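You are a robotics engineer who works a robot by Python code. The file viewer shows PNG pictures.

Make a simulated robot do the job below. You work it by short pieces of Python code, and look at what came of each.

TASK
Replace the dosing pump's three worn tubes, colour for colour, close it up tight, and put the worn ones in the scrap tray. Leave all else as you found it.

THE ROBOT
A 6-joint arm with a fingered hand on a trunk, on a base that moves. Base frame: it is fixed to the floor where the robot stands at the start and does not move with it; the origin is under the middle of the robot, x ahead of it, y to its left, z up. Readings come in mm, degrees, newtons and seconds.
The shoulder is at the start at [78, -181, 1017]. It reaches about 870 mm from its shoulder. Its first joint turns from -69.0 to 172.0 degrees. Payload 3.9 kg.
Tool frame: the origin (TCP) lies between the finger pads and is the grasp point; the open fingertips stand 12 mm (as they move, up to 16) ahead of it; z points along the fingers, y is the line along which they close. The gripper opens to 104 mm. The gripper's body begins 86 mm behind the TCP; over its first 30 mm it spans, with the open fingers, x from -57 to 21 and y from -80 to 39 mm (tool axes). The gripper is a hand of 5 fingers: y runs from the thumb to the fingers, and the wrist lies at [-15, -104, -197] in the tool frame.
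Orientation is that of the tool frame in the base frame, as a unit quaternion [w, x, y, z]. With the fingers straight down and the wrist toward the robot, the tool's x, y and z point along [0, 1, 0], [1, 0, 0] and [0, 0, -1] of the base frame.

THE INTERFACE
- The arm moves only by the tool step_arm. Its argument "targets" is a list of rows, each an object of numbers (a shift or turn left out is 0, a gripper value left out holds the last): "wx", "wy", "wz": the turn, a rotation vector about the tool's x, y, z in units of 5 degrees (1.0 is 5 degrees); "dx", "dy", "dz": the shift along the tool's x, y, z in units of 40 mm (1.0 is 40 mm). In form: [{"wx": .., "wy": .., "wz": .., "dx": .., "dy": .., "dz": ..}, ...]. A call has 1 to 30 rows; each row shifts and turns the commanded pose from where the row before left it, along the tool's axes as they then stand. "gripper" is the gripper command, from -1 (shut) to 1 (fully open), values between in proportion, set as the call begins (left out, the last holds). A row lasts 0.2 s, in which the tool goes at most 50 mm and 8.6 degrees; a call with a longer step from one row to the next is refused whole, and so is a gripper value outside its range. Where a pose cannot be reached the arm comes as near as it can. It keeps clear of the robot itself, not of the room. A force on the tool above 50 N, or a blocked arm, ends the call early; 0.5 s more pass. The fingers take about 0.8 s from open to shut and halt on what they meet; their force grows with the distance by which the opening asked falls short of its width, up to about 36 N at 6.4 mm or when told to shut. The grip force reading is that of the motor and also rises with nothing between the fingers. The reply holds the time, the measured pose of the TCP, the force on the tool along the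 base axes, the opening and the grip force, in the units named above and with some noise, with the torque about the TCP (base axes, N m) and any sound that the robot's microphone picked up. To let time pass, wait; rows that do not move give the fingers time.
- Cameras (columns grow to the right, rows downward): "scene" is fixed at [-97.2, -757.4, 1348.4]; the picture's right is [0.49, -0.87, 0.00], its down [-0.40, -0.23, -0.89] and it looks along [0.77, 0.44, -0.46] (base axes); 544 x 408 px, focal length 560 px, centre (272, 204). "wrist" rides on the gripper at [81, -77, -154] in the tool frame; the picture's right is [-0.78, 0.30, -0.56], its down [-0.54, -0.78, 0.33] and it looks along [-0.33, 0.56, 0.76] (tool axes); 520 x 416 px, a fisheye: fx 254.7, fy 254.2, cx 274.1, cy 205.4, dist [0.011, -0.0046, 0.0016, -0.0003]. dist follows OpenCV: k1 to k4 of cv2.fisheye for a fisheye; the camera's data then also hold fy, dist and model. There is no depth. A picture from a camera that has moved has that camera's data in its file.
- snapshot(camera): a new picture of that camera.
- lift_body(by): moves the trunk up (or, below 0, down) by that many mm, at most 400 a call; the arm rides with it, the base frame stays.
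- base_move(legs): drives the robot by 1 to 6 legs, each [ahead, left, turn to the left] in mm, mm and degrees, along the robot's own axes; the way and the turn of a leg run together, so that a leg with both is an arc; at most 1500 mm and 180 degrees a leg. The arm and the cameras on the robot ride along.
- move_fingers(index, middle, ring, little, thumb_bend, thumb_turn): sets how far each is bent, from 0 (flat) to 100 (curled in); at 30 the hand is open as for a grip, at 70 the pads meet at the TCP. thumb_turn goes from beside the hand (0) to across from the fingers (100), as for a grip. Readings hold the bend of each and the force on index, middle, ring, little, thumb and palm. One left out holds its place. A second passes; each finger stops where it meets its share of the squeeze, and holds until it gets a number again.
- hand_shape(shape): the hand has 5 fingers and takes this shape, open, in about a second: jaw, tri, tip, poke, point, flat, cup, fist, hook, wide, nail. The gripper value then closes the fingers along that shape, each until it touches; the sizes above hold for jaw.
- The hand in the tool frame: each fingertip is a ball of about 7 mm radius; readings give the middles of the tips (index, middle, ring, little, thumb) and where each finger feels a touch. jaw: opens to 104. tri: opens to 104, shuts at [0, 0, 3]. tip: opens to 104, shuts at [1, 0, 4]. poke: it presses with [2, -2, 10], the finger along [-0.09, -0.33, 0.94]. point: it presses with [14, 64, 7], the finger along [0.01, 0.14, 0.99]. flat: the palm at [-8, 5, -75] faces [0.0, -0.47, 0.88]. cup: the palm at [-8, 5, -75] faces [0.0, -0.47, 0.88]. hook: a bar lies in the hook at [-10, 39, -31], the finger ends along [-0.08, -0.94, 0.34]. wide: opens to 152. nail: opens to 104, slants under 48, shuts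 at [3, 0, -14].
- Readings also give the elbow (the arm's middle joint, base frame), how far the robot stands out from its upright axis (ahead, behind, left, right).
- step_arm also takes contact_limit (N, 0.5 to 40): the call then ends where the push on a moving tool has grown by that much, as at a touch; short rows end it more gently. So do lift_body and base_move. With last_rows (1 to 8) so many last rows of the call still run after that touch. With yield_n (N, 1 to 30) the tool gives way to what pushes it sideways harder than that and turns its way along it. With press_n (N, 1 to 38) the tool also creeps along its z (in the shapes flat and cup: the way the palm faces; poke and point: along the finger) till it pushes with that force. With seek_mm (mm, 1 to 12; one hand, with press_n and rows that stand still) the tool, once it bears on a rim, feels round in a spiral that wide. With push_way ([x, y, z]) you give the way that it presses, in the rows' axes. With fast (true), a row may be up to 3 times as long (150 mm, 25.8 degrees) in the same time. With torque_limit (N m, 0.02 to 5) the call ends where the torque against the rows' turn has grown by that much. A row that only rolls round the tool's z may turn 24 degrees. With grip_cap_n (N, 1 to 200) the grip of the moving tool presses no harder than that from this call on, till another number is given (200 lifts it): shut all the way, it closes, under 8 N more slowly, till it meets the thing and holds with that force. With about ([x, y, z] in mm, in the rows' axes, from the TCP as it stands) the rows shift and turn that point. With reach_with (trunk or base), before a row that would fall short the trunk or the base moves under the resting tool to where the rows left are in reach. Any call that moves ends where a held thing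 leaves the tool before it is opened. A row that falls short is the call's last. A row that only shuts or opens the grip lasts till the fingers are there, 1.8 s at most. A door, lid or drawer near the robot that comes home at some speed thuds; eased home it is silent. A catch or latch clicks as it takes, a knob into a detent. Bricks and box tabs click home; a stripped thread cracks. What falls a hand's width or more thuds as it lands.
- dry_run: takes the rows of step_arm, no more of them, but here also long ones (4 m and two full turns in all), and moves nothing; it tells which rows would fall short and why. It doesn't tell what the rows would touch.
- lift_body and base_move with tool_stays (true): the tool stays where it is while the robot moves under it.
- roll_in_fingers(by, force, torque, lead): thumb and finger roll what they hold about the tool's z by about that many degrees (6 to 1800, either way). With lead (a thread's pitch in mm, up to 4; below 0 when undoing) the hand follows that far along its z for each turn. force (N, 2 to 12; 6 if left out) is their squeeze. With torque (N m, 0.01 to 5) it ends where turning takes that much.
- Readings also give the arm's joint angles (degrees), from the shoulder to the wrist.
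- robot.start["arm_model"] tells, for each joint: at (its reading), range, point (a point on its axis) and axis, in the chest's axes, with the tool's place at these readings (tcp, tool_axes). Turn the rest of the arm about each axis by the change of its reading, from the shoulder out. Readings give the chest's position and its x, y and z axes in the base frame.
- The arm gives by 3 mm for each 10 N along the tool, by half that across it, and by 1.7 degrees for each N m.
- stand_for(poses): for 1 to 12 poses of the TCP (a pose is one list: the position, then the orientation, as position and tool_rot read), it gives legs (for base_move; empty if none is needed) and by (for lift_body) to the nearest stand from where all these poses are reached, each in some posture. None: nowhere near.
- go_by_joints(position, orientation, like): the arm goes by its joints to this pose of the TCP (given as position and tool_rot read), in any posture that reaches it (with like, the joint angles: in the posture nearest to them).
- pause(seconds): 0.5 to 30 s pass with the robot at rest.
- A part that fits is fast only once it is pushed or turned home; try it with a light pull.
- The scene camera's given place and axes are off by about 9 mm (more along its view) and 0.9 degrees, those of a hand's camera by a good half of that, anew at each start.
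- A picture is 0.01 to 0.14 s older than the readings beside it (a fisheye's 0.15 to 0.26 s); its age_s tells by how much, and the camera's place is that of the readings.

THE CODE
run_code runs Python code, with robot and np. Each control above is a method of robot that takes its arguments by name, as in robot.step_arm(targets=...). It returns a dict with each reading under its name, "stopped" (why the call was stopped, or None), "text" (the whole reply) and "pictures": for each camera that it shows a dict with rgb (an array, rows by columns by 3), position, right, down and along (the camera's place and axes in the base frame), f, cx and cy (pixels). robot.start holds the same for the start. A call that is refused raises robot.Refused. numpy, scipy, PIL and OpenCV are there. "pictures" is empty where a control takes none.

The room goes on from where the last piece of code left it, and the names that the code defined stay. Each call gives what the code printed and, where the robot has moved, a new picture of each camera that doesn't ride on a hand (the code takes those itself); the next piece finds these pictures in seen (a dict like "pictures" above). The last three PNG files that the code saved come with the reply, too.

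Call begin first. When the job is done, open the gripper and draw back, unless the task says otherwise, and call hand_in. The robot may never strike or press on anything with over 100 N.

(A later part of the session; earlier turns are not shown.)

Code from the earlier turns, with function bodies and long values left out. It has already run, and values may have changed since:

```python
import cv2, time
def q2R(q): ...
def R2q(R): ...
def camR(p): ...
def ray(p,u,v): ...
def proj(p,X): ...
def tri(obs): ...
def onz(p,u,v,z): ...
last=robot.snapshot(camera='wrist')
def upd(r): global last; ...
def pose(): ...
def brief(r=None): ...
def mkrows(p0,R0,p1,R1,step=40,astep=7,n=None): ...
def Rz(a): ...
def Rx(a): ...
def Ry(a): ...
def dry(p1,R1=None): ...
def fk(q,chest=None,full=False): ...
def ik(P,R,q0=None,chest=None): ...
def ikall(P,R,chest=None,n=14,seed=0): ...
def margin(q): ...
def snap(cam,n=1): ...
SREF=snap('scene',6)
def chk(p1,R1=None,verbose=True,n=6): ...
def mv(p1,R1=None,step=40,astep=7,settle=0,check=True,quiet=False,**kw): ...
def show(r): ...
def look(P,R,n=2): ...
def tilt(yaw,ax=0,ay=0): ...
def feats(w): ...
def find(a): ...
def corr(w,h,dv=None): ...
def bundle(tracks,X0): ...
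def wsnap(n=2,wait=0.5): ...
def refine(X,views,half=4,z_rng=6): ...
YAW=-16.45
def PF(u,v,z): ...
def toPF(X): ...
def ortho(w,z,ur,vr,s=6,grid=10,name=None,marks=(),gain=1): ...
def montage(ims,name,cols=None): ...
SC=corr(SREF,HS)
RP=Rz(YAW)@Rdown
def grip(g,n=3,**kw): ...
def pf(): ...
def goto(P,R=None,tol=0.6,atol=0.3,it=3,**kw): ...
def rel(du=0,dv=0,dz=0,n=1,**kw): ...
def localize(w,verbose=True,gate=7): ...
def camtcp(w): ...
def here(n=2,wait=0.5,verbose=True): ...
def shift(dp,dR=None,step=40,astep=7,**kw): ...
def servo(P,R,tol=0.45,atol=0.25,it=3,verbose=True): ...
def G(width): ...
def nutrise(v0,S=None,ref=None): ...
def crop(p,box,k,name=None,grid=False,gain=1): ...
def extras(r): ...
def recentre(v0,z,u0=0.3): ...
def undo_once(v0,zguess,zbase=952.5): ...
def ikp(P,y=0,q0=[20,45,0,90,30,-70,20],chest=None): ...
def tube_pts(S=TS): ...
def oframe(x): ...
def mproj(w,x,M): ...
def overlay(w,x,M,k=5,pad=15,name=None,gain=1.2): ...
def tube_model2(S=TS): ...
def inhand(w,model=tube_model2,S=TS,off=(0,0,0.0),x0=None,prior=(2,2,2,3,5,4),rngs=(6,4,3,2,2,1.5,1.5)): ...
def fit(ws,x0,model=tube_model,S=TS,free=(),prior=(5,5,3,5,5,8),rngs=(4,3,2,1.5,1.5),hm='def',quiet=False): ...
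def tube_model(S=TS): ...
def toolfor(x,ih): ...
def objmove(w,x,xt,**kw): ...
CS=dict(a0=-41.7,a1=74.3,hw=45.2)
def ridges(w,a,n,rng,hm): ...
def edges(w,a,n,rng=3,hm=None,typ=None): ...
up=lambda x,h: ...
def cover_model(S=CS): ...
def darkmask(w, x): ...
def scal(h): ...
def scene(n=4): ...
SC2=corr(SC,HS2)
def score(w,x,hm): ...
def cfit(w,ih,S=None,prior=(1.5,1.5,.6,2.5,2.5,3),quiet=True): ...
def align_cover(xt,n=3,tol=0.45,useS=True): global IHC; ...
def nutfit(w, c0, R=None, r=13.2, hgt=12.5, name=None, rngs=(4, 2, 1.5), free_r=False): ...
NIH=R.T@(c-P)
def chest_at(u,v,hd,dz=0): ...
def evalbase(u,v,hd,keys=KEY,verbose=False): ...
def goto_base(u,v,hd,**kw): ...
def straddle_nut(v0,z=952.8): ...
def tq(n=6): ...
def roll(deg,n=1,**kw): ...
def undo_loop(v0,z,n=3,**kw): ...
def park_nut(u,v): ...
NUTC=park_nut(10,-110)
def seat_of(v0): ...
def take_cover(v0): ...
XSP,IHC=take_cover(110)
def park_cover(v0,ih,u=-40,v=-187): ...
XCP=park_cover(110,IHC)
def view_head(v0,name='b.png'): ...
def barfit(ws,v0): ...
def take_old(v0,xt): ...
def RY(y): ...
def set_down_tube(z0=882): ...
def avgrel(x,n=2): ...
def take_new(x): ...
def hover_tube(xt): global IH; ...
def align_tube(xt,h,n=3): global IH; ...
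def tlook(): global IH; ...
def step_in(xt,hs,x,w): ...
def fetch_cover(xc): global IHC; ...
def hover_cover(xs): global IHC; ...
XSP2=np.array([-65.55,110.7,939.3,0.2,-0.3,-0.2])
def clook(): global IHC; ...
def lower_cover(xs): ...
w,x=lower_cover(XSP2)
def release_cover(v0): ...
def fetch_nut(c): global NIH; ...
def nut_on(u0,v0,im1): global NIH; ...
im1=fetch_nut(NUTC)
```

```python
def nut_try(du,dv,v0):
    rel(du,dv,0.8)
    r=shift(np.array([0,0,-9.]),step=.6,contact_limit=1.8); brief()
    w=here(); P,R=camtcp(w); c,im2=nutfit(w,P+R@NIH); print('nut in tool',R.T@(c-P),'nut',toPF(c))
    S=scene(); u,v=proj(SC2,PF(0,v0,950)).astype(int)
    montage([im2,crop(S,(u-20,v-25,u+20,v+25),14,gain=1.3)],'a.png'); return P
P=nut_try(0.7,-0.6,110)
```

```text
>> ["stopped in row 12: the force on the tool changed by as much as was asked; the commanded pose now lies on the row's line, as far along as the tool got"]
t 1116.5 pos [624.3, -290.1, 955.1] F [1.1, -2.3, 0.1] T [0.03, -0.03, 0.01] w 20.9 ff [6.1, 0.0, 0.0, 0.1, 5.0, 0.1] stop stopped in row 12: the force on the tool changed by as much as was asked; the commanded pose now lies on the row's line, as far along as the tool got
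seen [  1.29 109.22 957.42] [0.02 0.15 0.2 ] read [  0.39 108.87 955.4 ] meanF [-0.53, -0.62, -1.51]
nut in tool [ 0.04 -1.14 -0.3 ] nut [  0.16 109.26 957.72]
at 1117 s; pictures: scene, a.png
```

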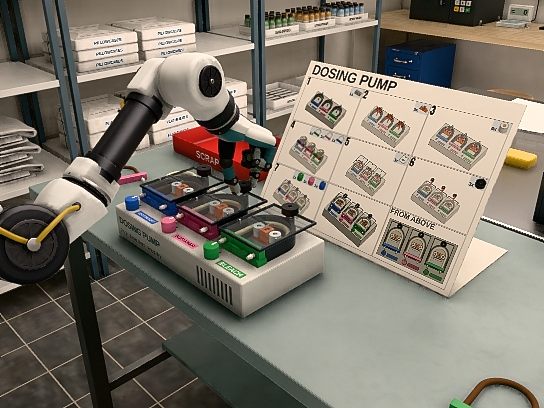

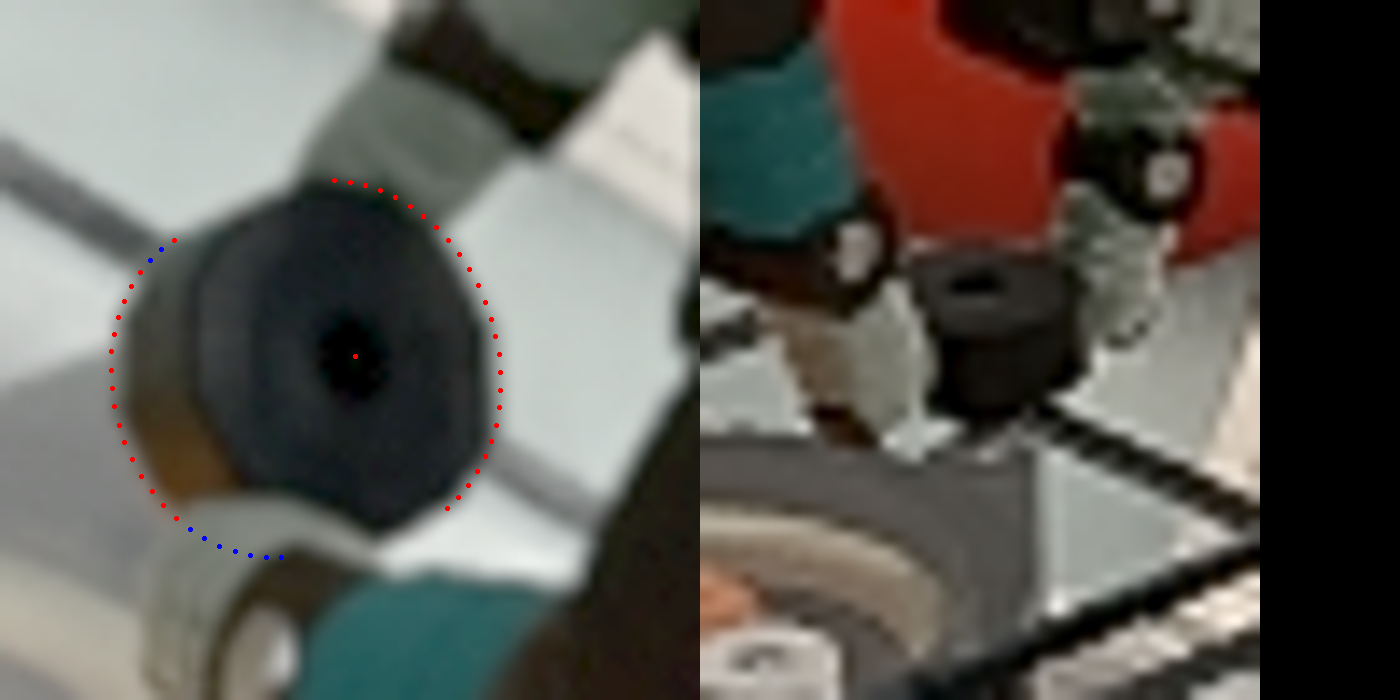

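```python
def nutrise2(v0,S):
    u,v=proj(SC,PF(0,v0,952.5))
    def g(p): return cv2.resize(cv2.cvtColor(p['rgb'],cv2.COLOR_RGB2GRAY).astype(np.float32),None,fx=8,fy=8,interpolation=cv2.INTER_CUBIC)
    a,b=g(SREF),g(S);x,y=int((u+.5)*8),int((v+.5)*8)
    t=a[y-34:y+40,x-36:x+36]; m=cv2.matchTemplate(b[y-34-32:y+40+8,x-36-8:x+36+8],t,cv2.TM_SQDIFF); iy,ix=np.unravel_index(m.argmin(),m.shape)
    k=(proj(SC,PF(0,v0,962.5))-proj(SC,PF(0,v0,952.5)))/10
    return round(float((iy-32)/8/k[1]),2),(ix-8)/8
def nutview(v0,S): u,v=proj(SC2,PF(0,v0,950)).astype(int); return crop(S,(u-20,v-18,u+20,v+14),14,gain=1.3)
rel(-0.6,0.3,-1.0)
r=upd(robot.roll_in_fingers(by=540,lead=1.0,force=6,torque=0.12)); brief(); print(extras(r))
grip(G(40),2); S=scene(); print(nutrise2(110,S)); im0=nutview(110,S)
w=servo(PF(0,110,955),RP)
r=upd(robot.roll_in_fingers(by=900,lead=1.0,force=6,torque=0.12)); brief(); print(extras(r))
grip(G(40),2); w=here()
S=scene(); print(nutrise2(110,S)); montage([im0,nutview(110,S),nutview(110,SREF)],'a.png')
```

```text
t 1145.6 pos [623.2, -289.4, 954.1] F [-0.1, 0.1, 0.4] T [0.0, 0.01, 0.02] w 25.1 ff [0.0, 0.1, 0.1, 0.0, 0.0, 0.0] stop None
['fingers rolled: 543.0', 'strokes: 14']
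(2.28, np.float64(-0.375))
servo [  0.22 109.96 955.3 ] [-0.    0.14  0.19]
t 1194.0 pos [623.9, -288.1, 951.7] F [0.3, -0.3, 1.3] T [0.01, 0.01, 0.01] w 31.5 ff [0.1, 0.0, 0.0, 0.0, 0.6, 0.0] stop the twist at the wrist rose to the torque asked for
['fingers rolled: 605.0', 'strokes: 16', 'stopped: the twist at the wrist rose to the torque asked for']
seen [  0.92 110.46 952.05] [  0.78   0.85 -32.97] read [ -0.69 110.74 951.5 ] meanF [-0.12, -0.21, 0.09]
(0.46, np.float64(-0.25))
at 1196 s; pictures: scene, a.png
```

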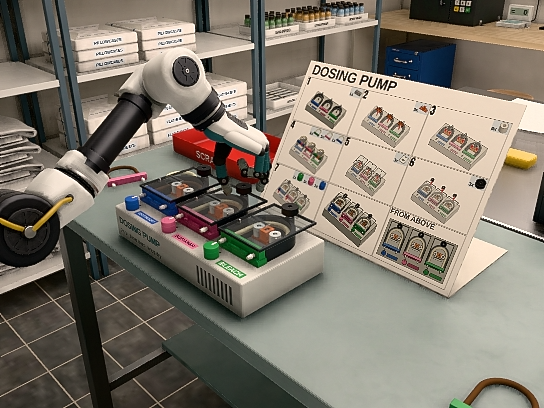

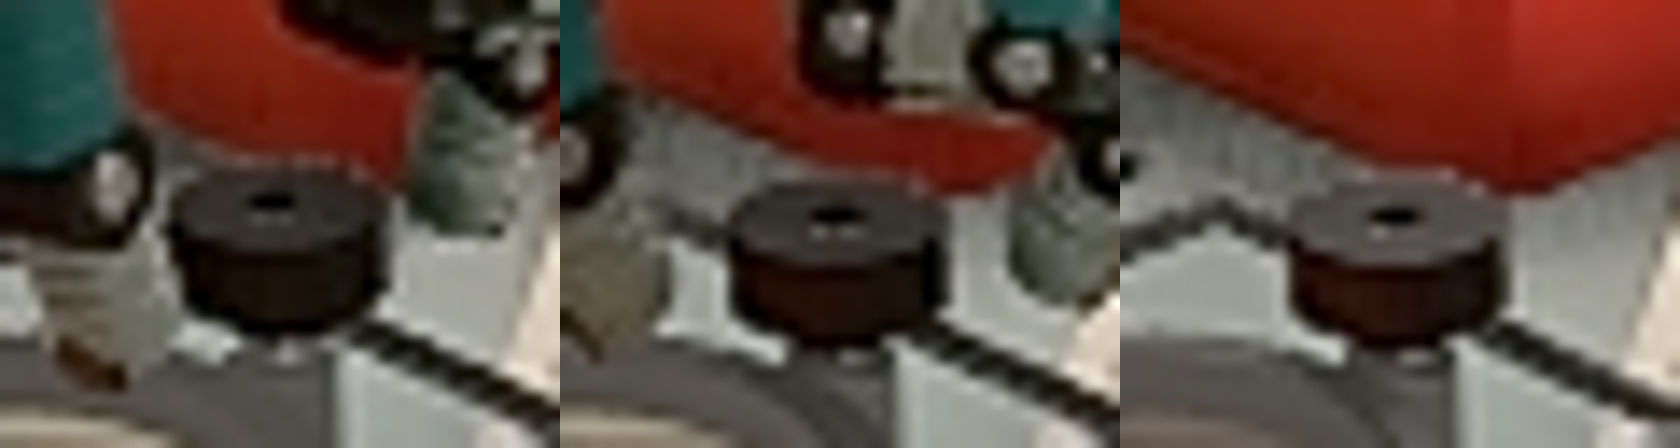

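```python
def snug(v0,z,lim=0.12,y0=20,maxdeg=66,u0=0.2):
    grip(G(40),2)
    P=pose()[0]; mv(np.r_[P[:2],z],RY(y0),astep=12,quiet=True,check=False)
    servo(PF(u0,v0,z),RY(y0))
    grip(-1,1,grip_cap_n=14); grip(-1,4)
    T0,F0=tq(6); print('start',T0,F0,last['finger forces']); out=[]
    for i in range(maxdeg//3):
        roll(3); T,F=tq(5); out.append(round(float(T[2]),3))
        if len(out)>1 and (out[-1]+out[-2])/2>=lim-0.004 or out[-1]>lim+.03: break
    print('torque per 3 deg',out,F,last['finger forces'],extras(last))
    roll(-10,2); grip(G(40),3,grip_cap_n=6)
snug(110,953.3)
```

```text
servo [ -0.09 109.9  953.58] [-0.26  0.35 19.94]
start [-0.01 -0.02  0.03] [-1.45  0.12 -0.04] [10.9, 0.1, 0.0, 0.1, 12.2, 0.0]
torque per 3 deg [0.1, 0.146] [-0.99  0.84 -0.03] [12.1, 0.0, 0.0, 0.0, 13.1, 0.1] []
at 1215 s; pictures: scene
```

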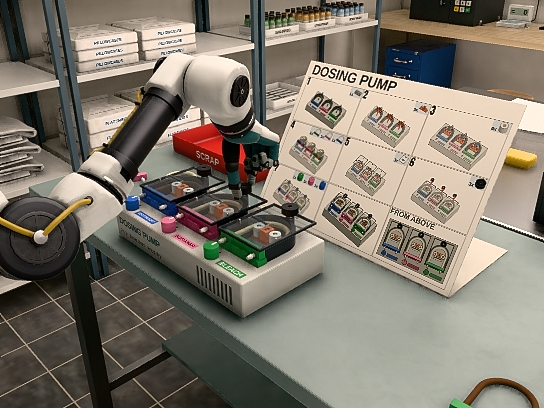

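```python
def snug(v0,z,lim=0.13,y0=15,maxdeg=60,u0=0.2):
    grip(G(40),2)
    P=pose()[0]; mv(np.r_[P[:2],z],RY(y0),astep=12,quiet=True,check=False)
    servo(PF(u0,v0,z),RY(y0))
    grip(-1,1,grip_cap_n=14); grip(-1,4)
    T0,F0=tq(6); print('start',T0,F0,last['finger forces']); out=[]
    for i in range(maxdeg//2):
        roll(2); T,F=tq(5); out.append(round(float(T[2]),3))
        if len(out)>1 and (out[-1]+out[-2])/2>=lim or out[-1]>lim+.03: break
    print('torque per 2 deg',out,F,last['finger forces'],extras(last))
    grip(G(40),3); grip(G(40),1,grip_cap_n=6)
snug(110,953.3)
shift(np.array([0,0,30.]),step=8)
```

```text
Traceback (most recent call last):
  File "code99", line 13, in <module>
    snug(110,953.3)
    ~~~~^^^^^^^^^^^
  File "code99", line 4, in snug
    P=pose()[0]; mv(np.r_[P[:2],z],RY(y0),astep=12,quiet=True,check=False)
                 ~~^^^^^^^^^^^^^^^^^^^^^^^^^^^^^^^^^^^^^^^^^^^^^^^^^^^^^^^
  File "code9", line 18, in mv
    r=upd(robot.step_arm(targets=rows[:30],**kw)); rows=rows[30:]
          ~~~~~~~~~~~~~~^^^^^^^^^^^^^^^^^^^^^^^^
Refused: row 1 steps farther than a row can; nothing moved
at 1215 s; pictures: scene
```

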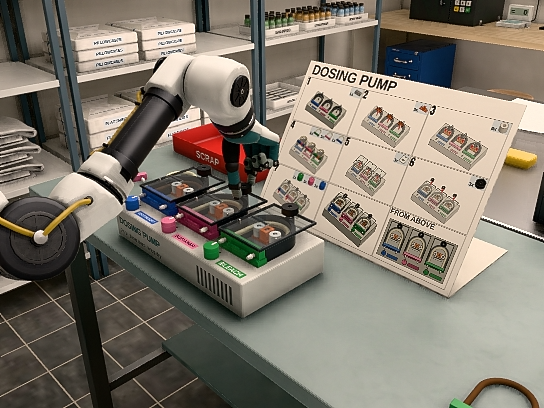

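```python
def snug(v0,z,lim=0.13,y0=15,maxdeg=60,u0=0.2):
    grip(G(40),2)
    P=pose()[0]; mv(np.r_[P[:2],z],RY(y0),quiet=True,check=False)
    servo(PF(u0,v0,z),RY(y0))
    grip(-1,1,grip_cap_n=14); grip(-1,4)
    T0,F0=tq(6); print('start',T0,F0,last['finger forces']); out=[]
    for i in range(maxdeg//2):
        roll(2); T,F=tq(5); out.append(round(float(T[2]),3))
        if len(out)>1 and (out[-1]+out[-2])/2>=lim or out[-1]>lim+.03: break
    print('torque per 2 deg',out,F,last['finger forces'],extras(last))
    grip(G(40),3); grip(G(40),1,grip_cap_n=6)
def recentre(v0,z,u0=0.3):
    grip(G(40),2)
    P,R=pose(); mv(P,RP,astep=8,quiet=True,check=False)
    return servo(PF(u0,v0,z),RP)
snug(110,953.3)
shift(np.array([0,0,30.]),step=8)
```

```text
servo [  0.17 110.58 952.89] [ 0.28  0.06 14.7 ]
start [ 0.01 -0.    0.07] [-1.01  2.09  0.04] [12.2, 0.0, 0.0, 0.0, 12.9, 0.0]
torque per 2 deg [0.098, 0.118, 0.188] [-0.94  0.75  0.12] [13.8, 0.0, 0.0, 0.1, 14.9, 0.1] []
at 1238 s; pictures: scene
```

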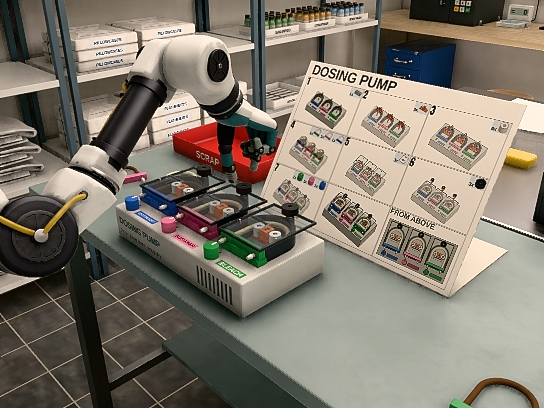

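```python
w=straddle_nut(220,953.6)
print(last['joint angles'])
t0=time.time(); r=upd(robot.roll_in_fingers(by=-900,lead=-1.0,force=6,torque=0.2)); brief(); print(extras(r),round(time.time()-t0))
if not r['stopped']:
    recentre(220.2,953.6+abs(r['fingers rolled'])/360,0.3)
    S=scene(); print(nutrise2(220,S)); montage([nutview(220,S),nutview(220,SREF)],'b.png')
w=here(); crop(w,(200,170,340,310),6,'a.png',gain=1.5)
```

```text
servo [  0.02 221.39 970.59] [ 0.05 -0.06 -0.11]
nut [  1.05 218.54 953.5 ]
t 1245.1 pos [656.4, -181.1, 952.4] F [0.2, -0.1, 1.0] T [-0.01, 0.03, 0.02] w 42.5 ff [0.0, 0.0, 0.0, 0.0, 0.6, 0.0] stop None
servo [ -0.02 219.72 953.24] [-0.25 -0.31  0.42]
[33.4, 5.5, 0.0, 94.4, -2.0, -89.5, 9.9]
t 1316.8 pos [652.6, -182.8, 957.7] F [-0.8, -0.5, -0.3] T [0.0, 0.0, -0.01] w 32.5 ff [0.0, 0.0, 0.0, 0.0, 0.0, 0.0] stop None
['fingers rolled: -810.0', 'strokes: 6'] 117
servo [ -0.39 220.55 955.59] [-0.19  0.38  0.07]
(2.66, np.float64(-1.0))
seen [ -0.43 220.44 955.7 ] [-0.18  0.38  0.06] read [ -0.86 220.79 953.9 ] meanF [0.18, 0.33, -0.05]
at 1324 s; pictures: scene, b.png, a.png
```

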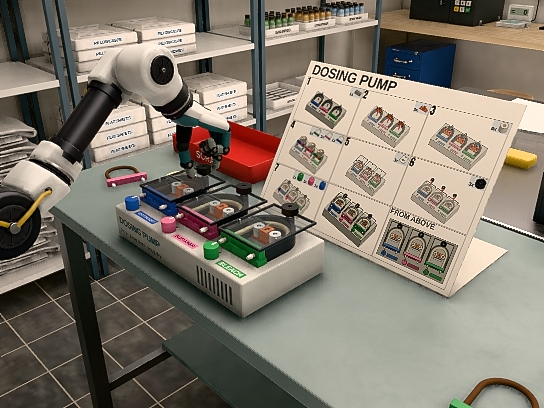

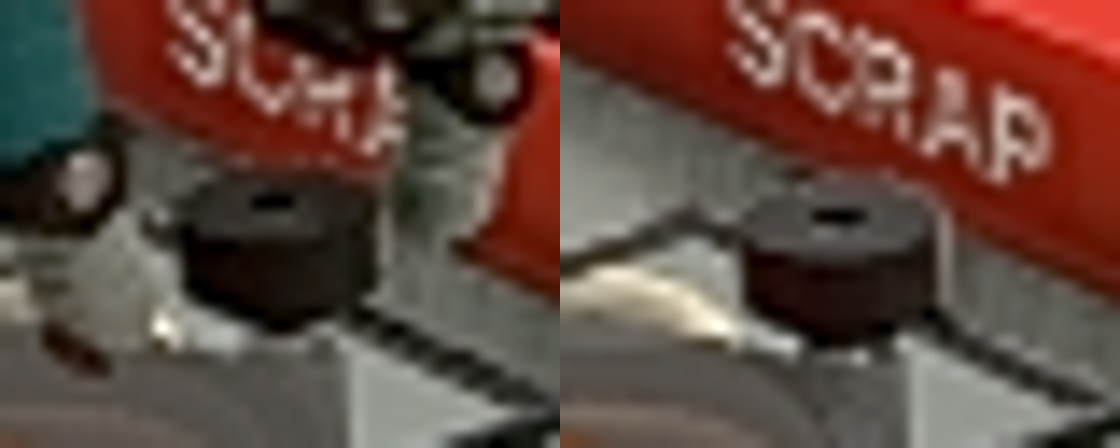

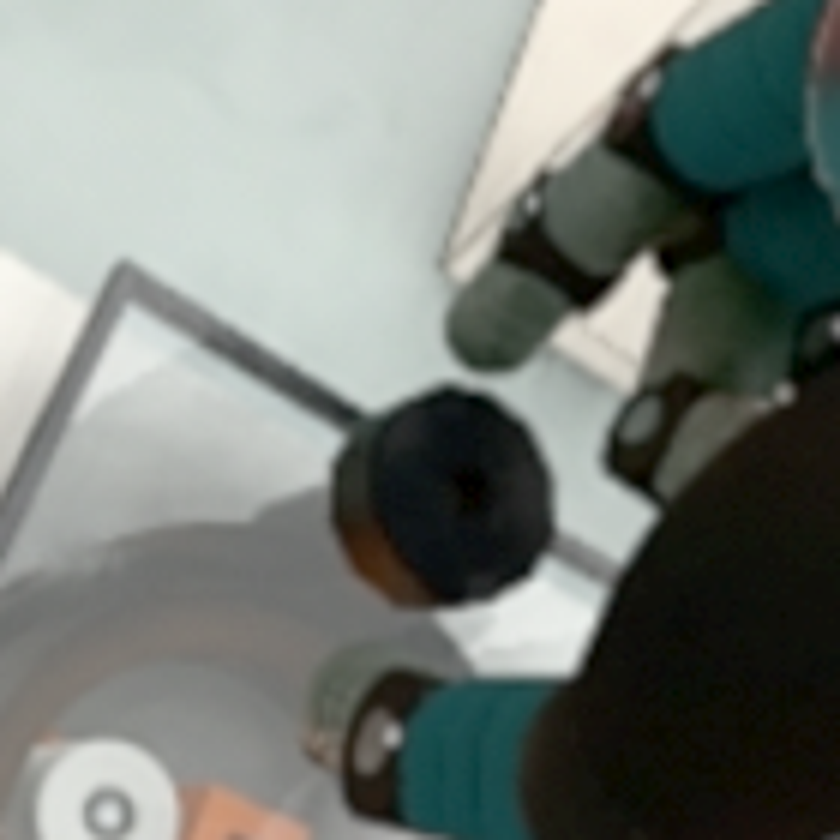

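```python
rel(0.6,-0.8,0)
t0=time.time(); r=upd(robot.roll_in_fingers(by=-900,lead=-1.0,force=6,torque=0.2)); brief(); print(extras(r),round(time.time()-t0))
w=here(); crop(w,(200,170,340,310),6,'a.png',gain=1.5); print(last['joint angles'])
```

```text
t 1390.2 pos [657.1, -182.0, 965.9] F [-0.1, -0.6, 0.0] T [0.0, 0.01, 0.02] w 21.5 ff [6.1, 0.1, 0.1, 0.0, 6.1, 0.0] stop it has come off its thread and is still held
['fingers rolled: -810.0', 'strokes: 6', 'stopped: it has come off its thread and is still held'] 112
seen [  0.57 219.8  965.61] [ 0.1  -0.63 90.28] read [ -0.2  220.68 964.8 ] meanF [0.35, 0.22, 0.04]
[54.1, 18.8, 0.0, 63.8, 52.6, -109.4, -70.8]
at 1391 s; pictures: scene, a.png
```

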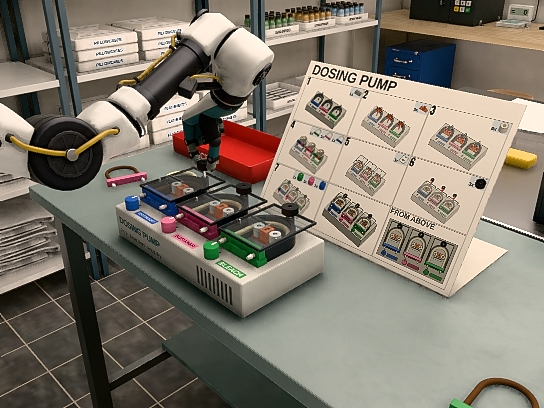

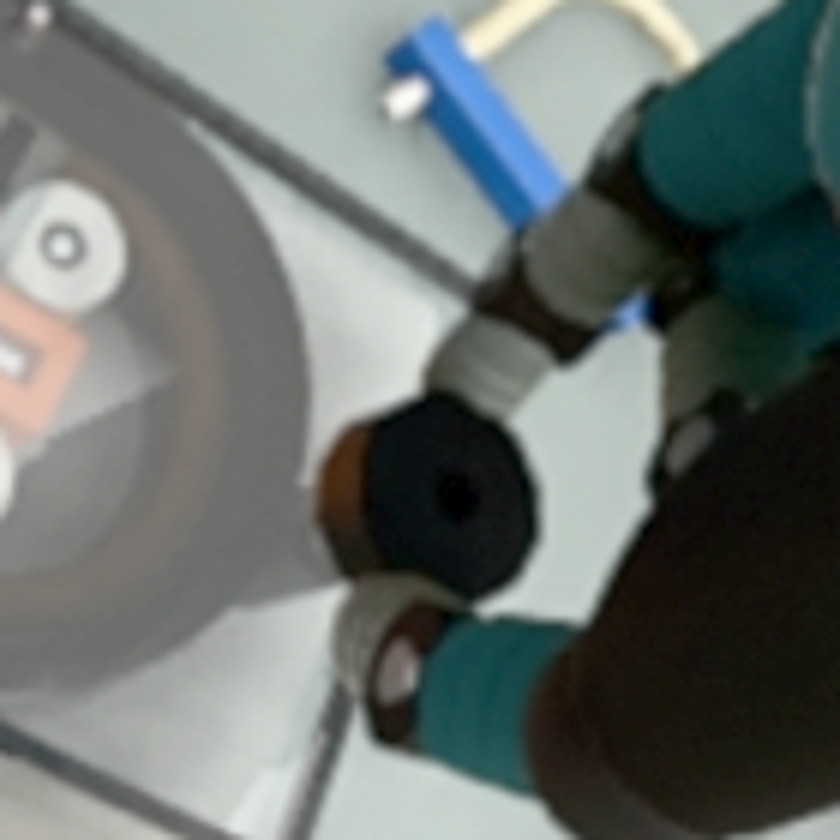

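```python
shift(np.array([0,0,14.]),step=3); brief()
mv(pose()[0]+[0,0,2],RY(30),quiet=True)
def park_nut(u,v):
    P=toPF(pose()[0]); mv(PF(-5,P[1],995),RP,quiet=True); brief()
    mv(PF(u,v,990),RP,step=25,quiet=True); mv(PF(u,v,880),RP,step=25,quiet=True)
    r=shift(np.array([0,0,-22.]),step=1.5,contact_limit=1.5); brief()
    w=wsnap(); im=crop(w,(200,170,340,310),5,gain=1.5)
    assert r['stopped'] and pose()[0][2]<868
    grip(G(42),3); shift(np.array([0,0,28.]),step=8)
    w=here(); c,im2=nutfit(w,PF(u,v,863)); print('nut parked',toPF(c)); montage([im,im2],'c.png'); return c
NUTC=park_nut(10,-110)
mv(PF(5,-110,990),RP,quiet=True)
upd(robot.hand_shape(shape='tri')); grip(G(22),3,grip_cap_n=12)
XSB,IHC=take_cover(220)
```

```text
t 1392.7 pos [655.7, -183.5, 978.8] F [0.2, -0.5, -0.7] T [0.0, 0.0, -0.01] w 21.5 ff [6.1, 0.1, 0.0, 0.1, 6.1, 0.1] stop None
t 1396.6 pos [650.7, -183.8, 994.2] F [-0.6, -0.4, -0.3] T [-0.01, 0.04, 0.0] w 21.5 ff [5.9, 0.0, 0.0, 0.0, 6.0, 0.1] stop None
  >> ["stopped in row 12: the force on the tool changed by as much as was asked; the commanded pose now lies on the row's line, as far along as the tool got"]
t 1404.4 pos [572.1, -502.6, 864.9] F [-0.1, 0.4, 0.5] T [0.02, -0.02, -0.03] w 21.7 ff [6.3, 0.1, 0.0, 0.0, 6.1, 0.1] stop stopped in row 12: the force on the tool changed by as much as was asked; the commanded pose now lies on the row's line, as far along as the tool got
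seen [  10.48 -109.68  890.88] [-0.13 -0.03 -0.29] read [   9.74 -110.67  889.3 ] meanF [0.31, -0.23, 0.07]
nut parked [   9.74 -109.5   863.  ]
seen [-50.77 221.01 993.15] [ 0.24 -0.05  0.1 ] read [-50.79 220.75 993.1 ] meanF [-0.09, -0.21, -0.32]
servo [-66.25 220.29 972.11] [-0.05 -0.26 -0.41]
  >> ["stopped in row 15: the force on the tool changed by as much as was asked; the commanded pose now lies on the row's line, as far along as the tool got"]
t 1424.5 pos [594.0, -164.0, 952.5] F [-1.1, 0.0, 1.2] T [0.01, 0.05, -0.01] w 16.5 ff [0.0, 0.0, 0.0, 0.1, 1.4, 0.0] stop stopped in row 15: the force on the tool changed by as much as was asked; the commanded pose now lies on the row's line, as far along as the tool got
servo [-66.32 220.04 954.17] [-0.3   0.26  0.14]
seated [-65.38 220.6  939.74  -0.07   0.26  -0.77] [  1.     0.64 -14.42   0.23  -0.    -0.91]
t 1429.7 pos [591.2, -163.9, 953.3] F [1.5, -0.7, -0.3] T [0.02, -0.01, 0.0] w 12.5 ff [6.2, 4.0, 0.1, 0.1, 8.9, 0.0] stop None
[[9.7, 11.5, 4.5], [-9.0, 12.1, 3.0], [-25.1, -6.5, -64.6], [-37.7, -5.8, -69.8], [0.8, -11.6, 2.4]] [1.35, -0.58, 0.01]
[-65.8  220.39 955.6 ] [1.32, -0.05, -0.3] 11.9 [5.9, 4.2, 0.0, 0.0, 8.9, 0.0]
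[-67.21 219.87 958.3 ] [0.87, -1.12, -0.35] 11.9 [6.1, 4.1, 0.1, 0.0, 8.8, 0.1]
[-65.28 220.02 960.7 ] [1.22, -0.64, -0.91] 11.8 [6.1, 4.4, 0.0, 0.0, 9.1, 0.1]
[-66.65 220.45 963.5 ] [0.95, -0.27, -0.88] 12.6 [6.7, 3.9, 0.0, 0.0, 9.7, 0.1]
seen [-65.46 220.41 986.6 ] [-0.33  0.3   0.08] read [-66.48 220.92 985.  ] meanF [0.04, -0.3, -0.71]
held [-66.29 220.47 971.89   2.01   2.77   1.75] [ -0.76   0.14 -14.71   2.34   2.47   1.69]
at 1438 s; pictures: scene, c.png, b.png, a.png
```

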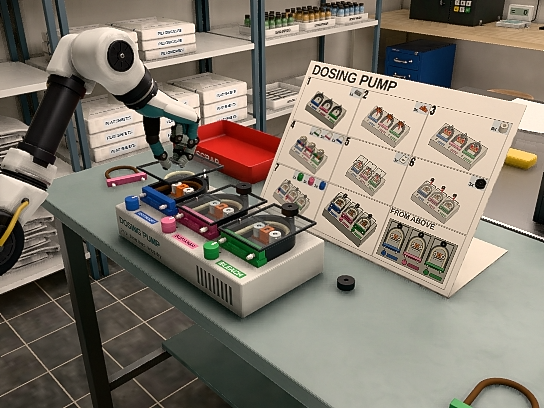

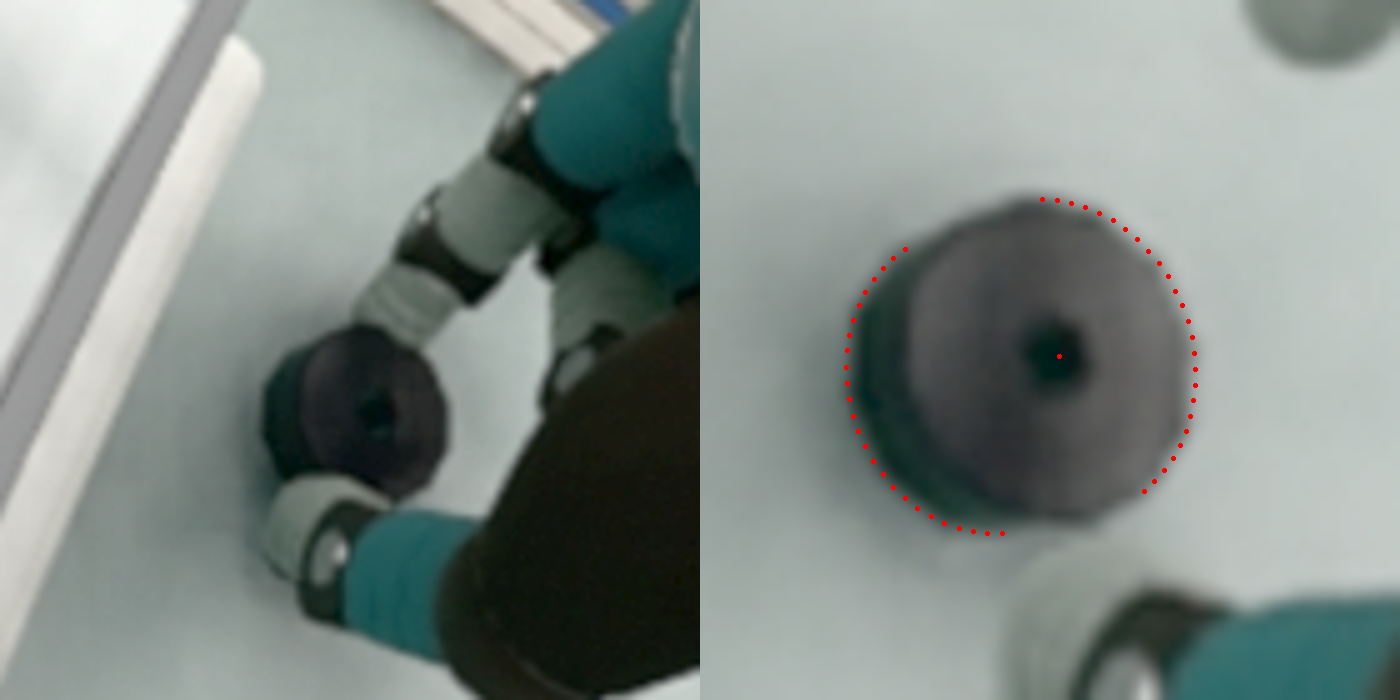

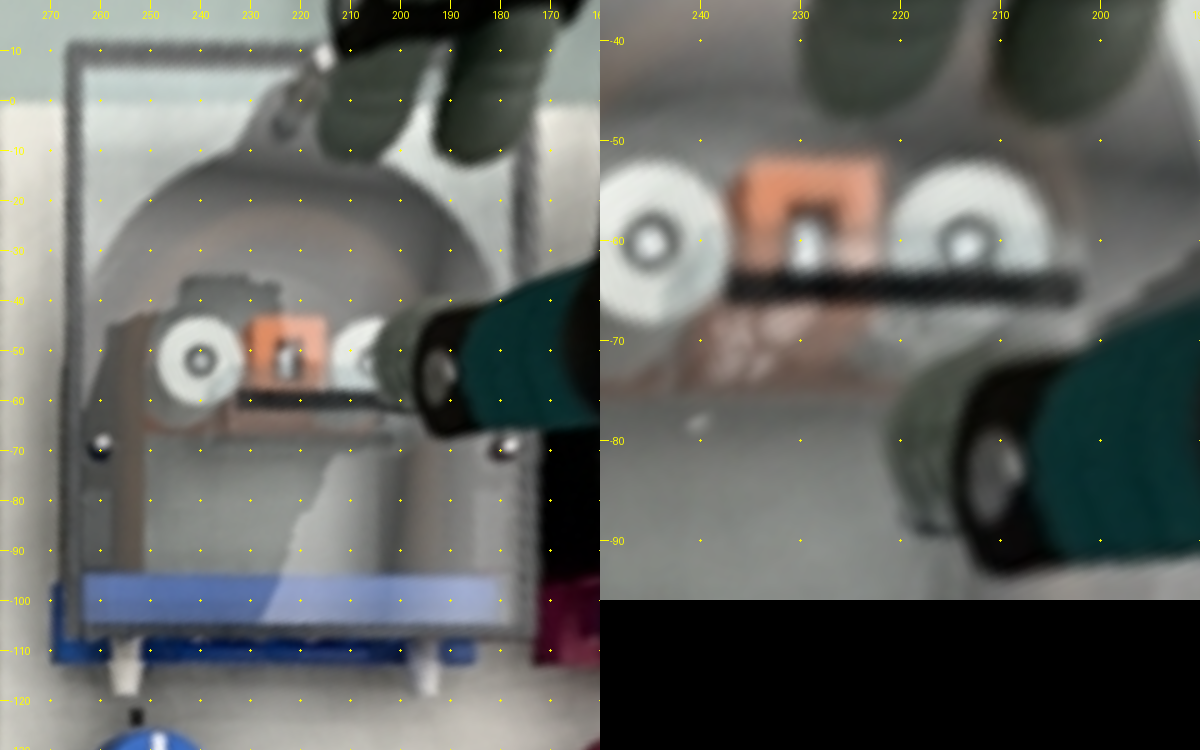

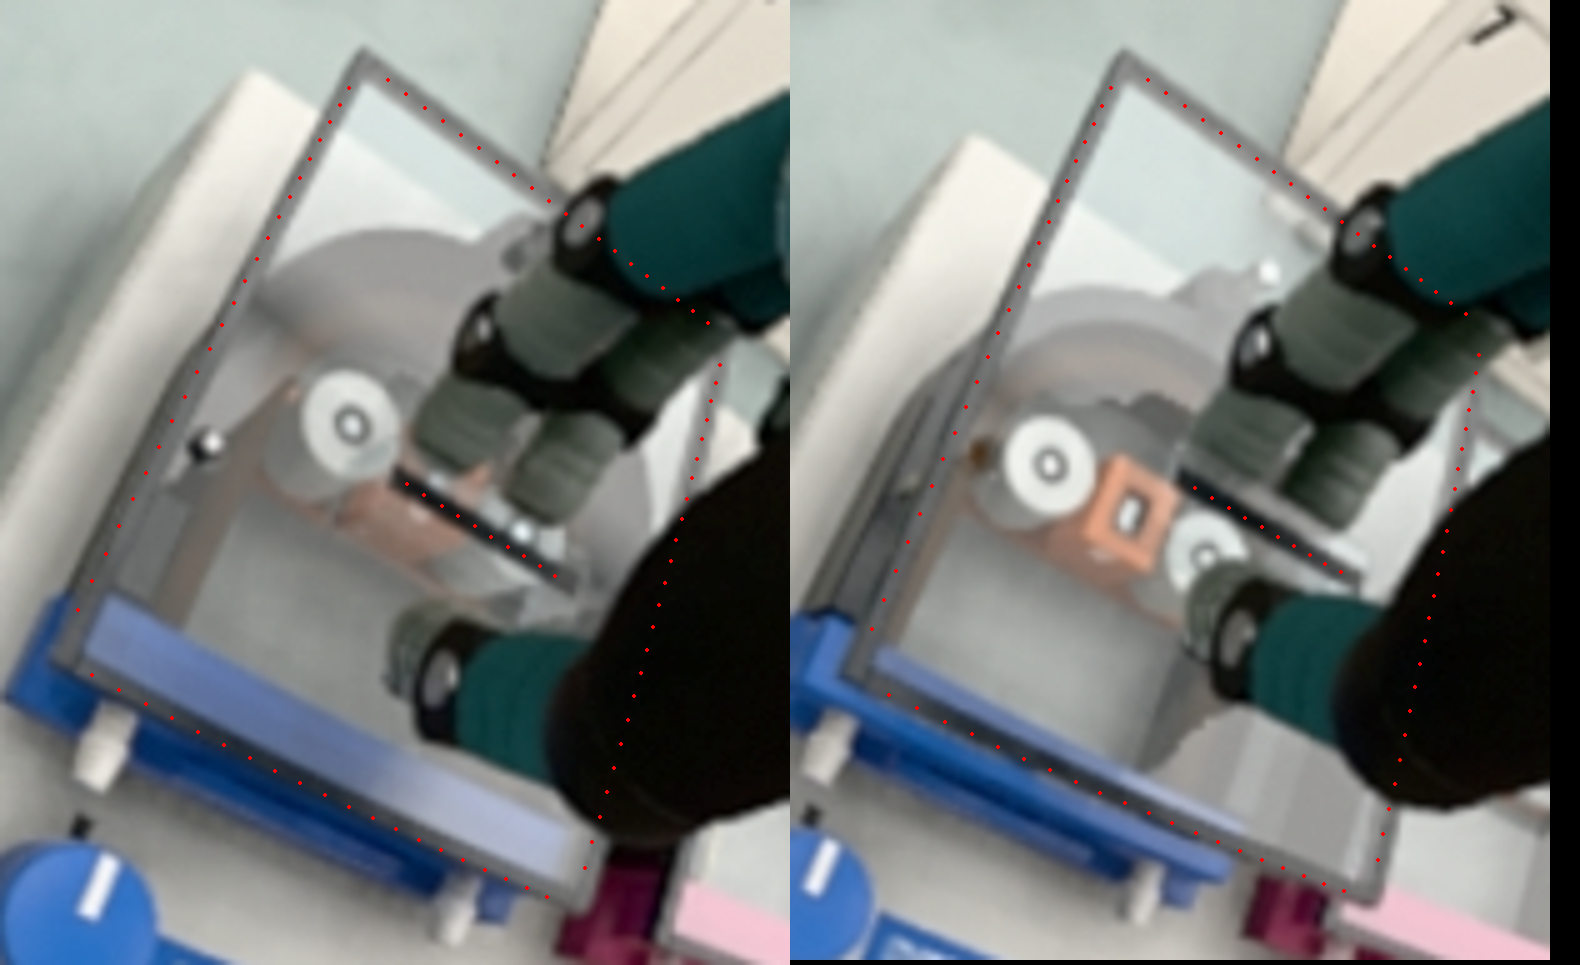

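```python
XCB=park_cover(220,IHC)
mv(PF(-30,-150,990),RP,quiet=True)
HB=view_head(220); barfit(HB,220)
```

```text
>> ["stopped in row 12: the force on the tool changed by as much as was asked; the commanded pose now lies on the row's line, as far along as the tool got"]
t 1449.0 pos [501.3, -561.5, 866.2] F [0.2, 0.8, 0.7] T [-0.01, -0.01, -0.02] w 12.6 ff [6.0, 4.0, 0.0, 0.0, 10.1, 0.1] stop stopped in row 12: the force on the tool changed by as much as was asked; the commanded pose now lies on the row's line, as far along as the tool got
fit [ -39.28 -185.77  852.61   -0.01   -0.03    0.1 ] n 71 med px 0.12
seen [-29.06 149.72 987.88] [-0.13 -0.51  0.51] read [-29.1  150.83 987.5 ] meanF [-0.18, 0.21, 0.3]
seen [ 18.89 177.69 984.65] [-0.02  0.13 -0.08] read [ 19.87 178.12 984.  ] meanF [-0.09, 0.11, -0.11]
fit [-100.36  220.17  935.67   -0.02    0.07   -0.32] n 366 med px 0.51
at 1459 s; pictures: scene, a.png, b.png
```

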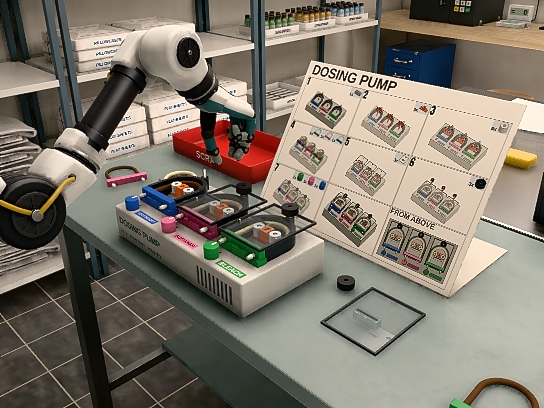

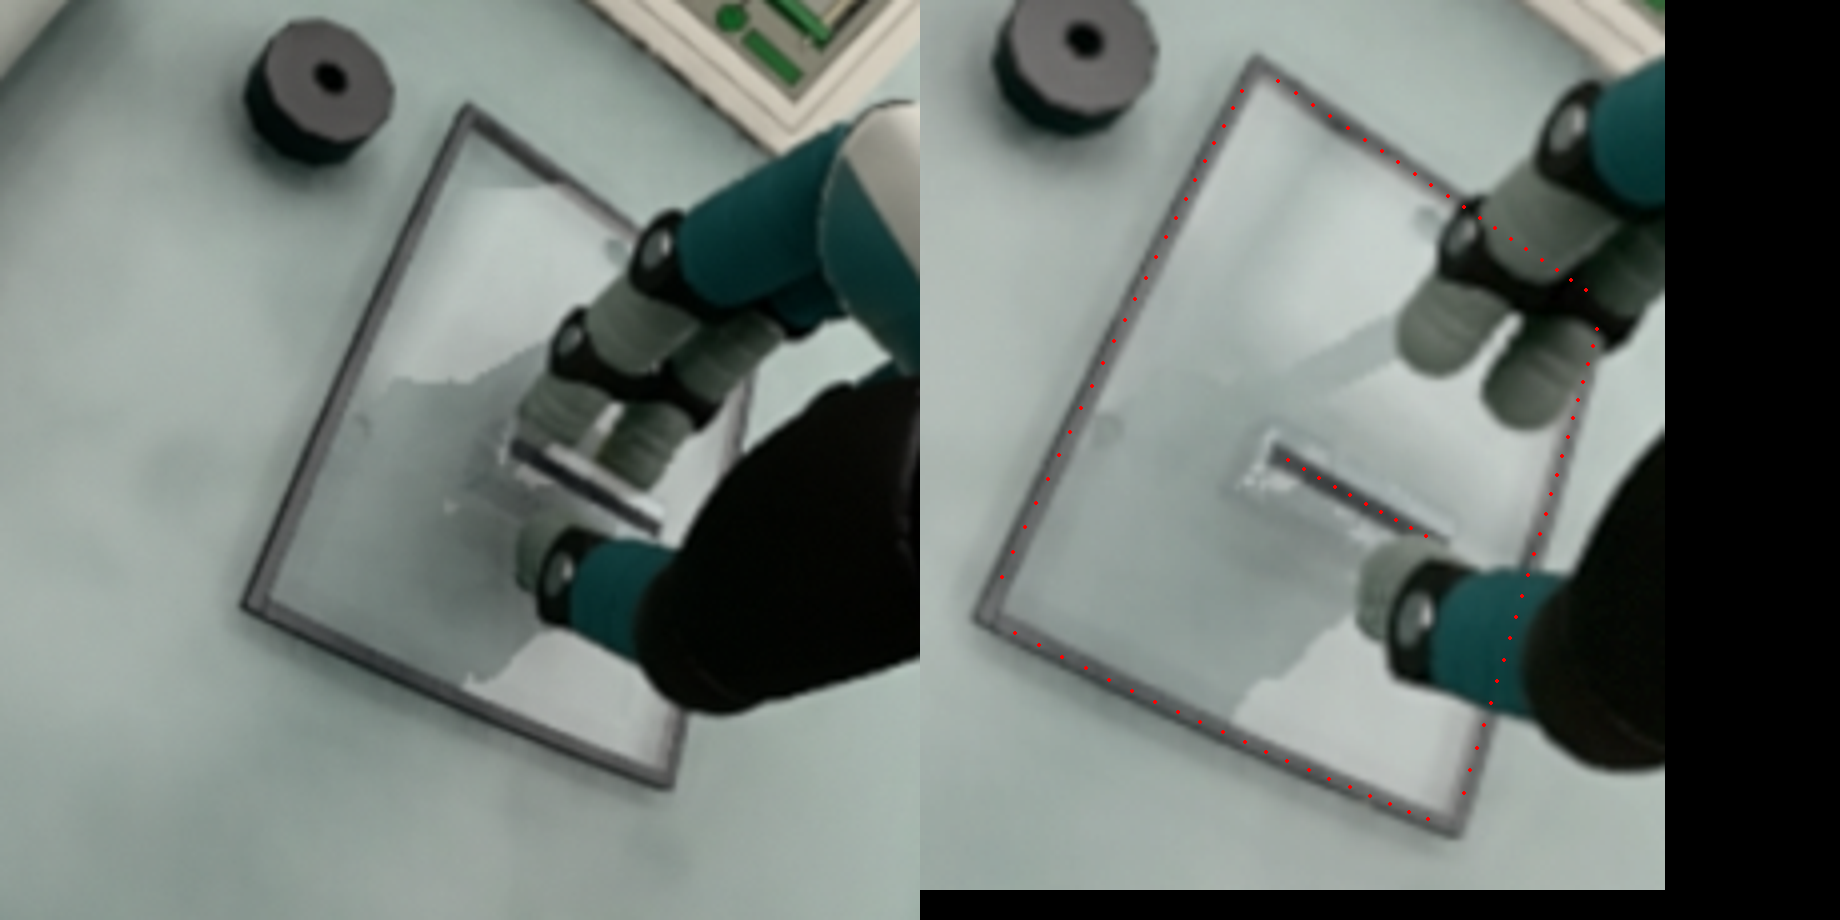

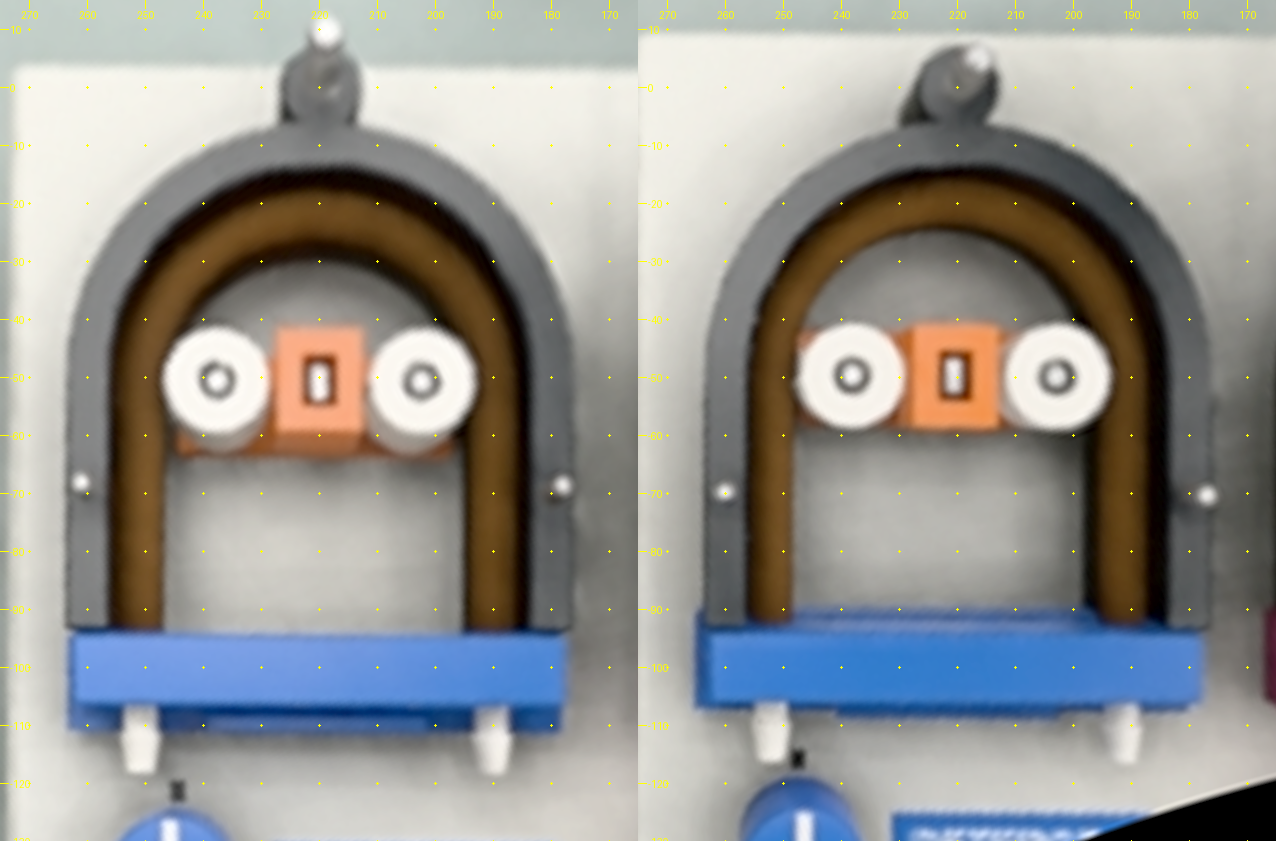

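```python
XTB=np.array([-100.3,220.0,935.8,0,0,-0.2])
for P,y in [((-100.3,220,985),0),((-100,355,863),64),((-70,352,985),55),((52,357,863),67),((52,357,940),67),((20,350,985),60)]: ikp(P,y,[45,0,0,70,20,-80,-y*.8])
IH=take_old(220,XTB)
```

```text
(-100.3, 220, 985) 0 [  24.    4.    0.  119.   -3. -105.   10.] 0.0 10 [-421.  211.  960.]
(-100, 355, 863) 64 [ 24.  -2.   0.  98.  26. -95. -43.] 0.0 20 [-429.  246.  959.]
(-70, 352, 985) 55 [  36.   -2.    0.  103.   23. -107.  -29.] 0.0 8 [-371.  261.  998.]
(52, 357, 863) 67 [ 58.   2.   0.  39.  33. -75. -59.] 0.0 25 [-287.  251. 1094.]
(52, 357, 940) 67 [ 58.   2.   0.  53.  32. -87. -52.] 0.0 25 [-286.  251. 1096.]
(20, 350, 985) 60 [ 51.   2.   0.  75.  29. -97. -39.] 0.0 18 [-308.  249. 1061.]
servo [-100.31  220.64  953.63] [ 0.14 -0.05 -0.19]
t 1467.8 pos [559.5, -154.8, 935.5] F [0.7, -0.6, -0.4] T [0.03, -0.01, -0.02] w 22.6 ff [0.0, 0.0, 0.0, 0.0, 0.0, 0.0] stop None
servo [-100.4   219.06  936.68] [ 0.12 -0.06 -0.13]
[0.07, -0.22, -0.07]
t 1472.3 pos [558.2, -154.8, 935.8] F [0.1, 0.5, 0.4] T [0.0, -0.01, 0.0] w 6.4 ff [6.0, 5.3, 0.0, 0.0, 11.9, 0.1] stop None
[[7.2, 10.4, 4.1], [-9.6, 10.1, 3.7], [-24.5, -7.3, -63.0], [-36.4, -6.4, -68.6], [-0.6, -13.2, 2.8]] [0.52, 0.03, 0.87]
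[-100.28  219.91  937.4 ] [-0.21, 0.15, -0.05] 6.4 [5.8, 5.4, 0.1, 0.0, 10.9, 0.0]
[-101.49  220.49  942.5 ] [-0.32, 0.04, -0.44] 5.9 [5.8, 5.1, 0.1, 0.0, 10.8, 0.0]
[-101.65  219.6   944.1 ] [-0.27, -0.46, -0.54] 6.2 [6.1, 5.4, 0.0, 0.0, 11.6, 0.0]
[-101.06  220.09  949.3 ] [0.26, -0.1, -0.22] 6.2 [6.1, 5.2, 0.1, 0.1, 11.4, 0.0]
seen [-100.66  219.98  948.64] [ 0.11 -0.02 -0.21] read [-101.06  220.09  949.3 ] meanF [-0.02, -0.4, 0.06]
seen [-100.37  220.73  986.12] [ 0.13 -0.03 -0.21] read [-100.99  221.26  985.6 ] meanF [-0.09, -0.01, 0.3]
fit [-101.6   221.94  986.16   -2.09    2.03   -0.36] n 87 med px 0.5
in hand: offset [-1.24  1.21  0.03] rot [-2.22  2.06 -0.15]
at 1482 s; pictures: scene, a.png
```

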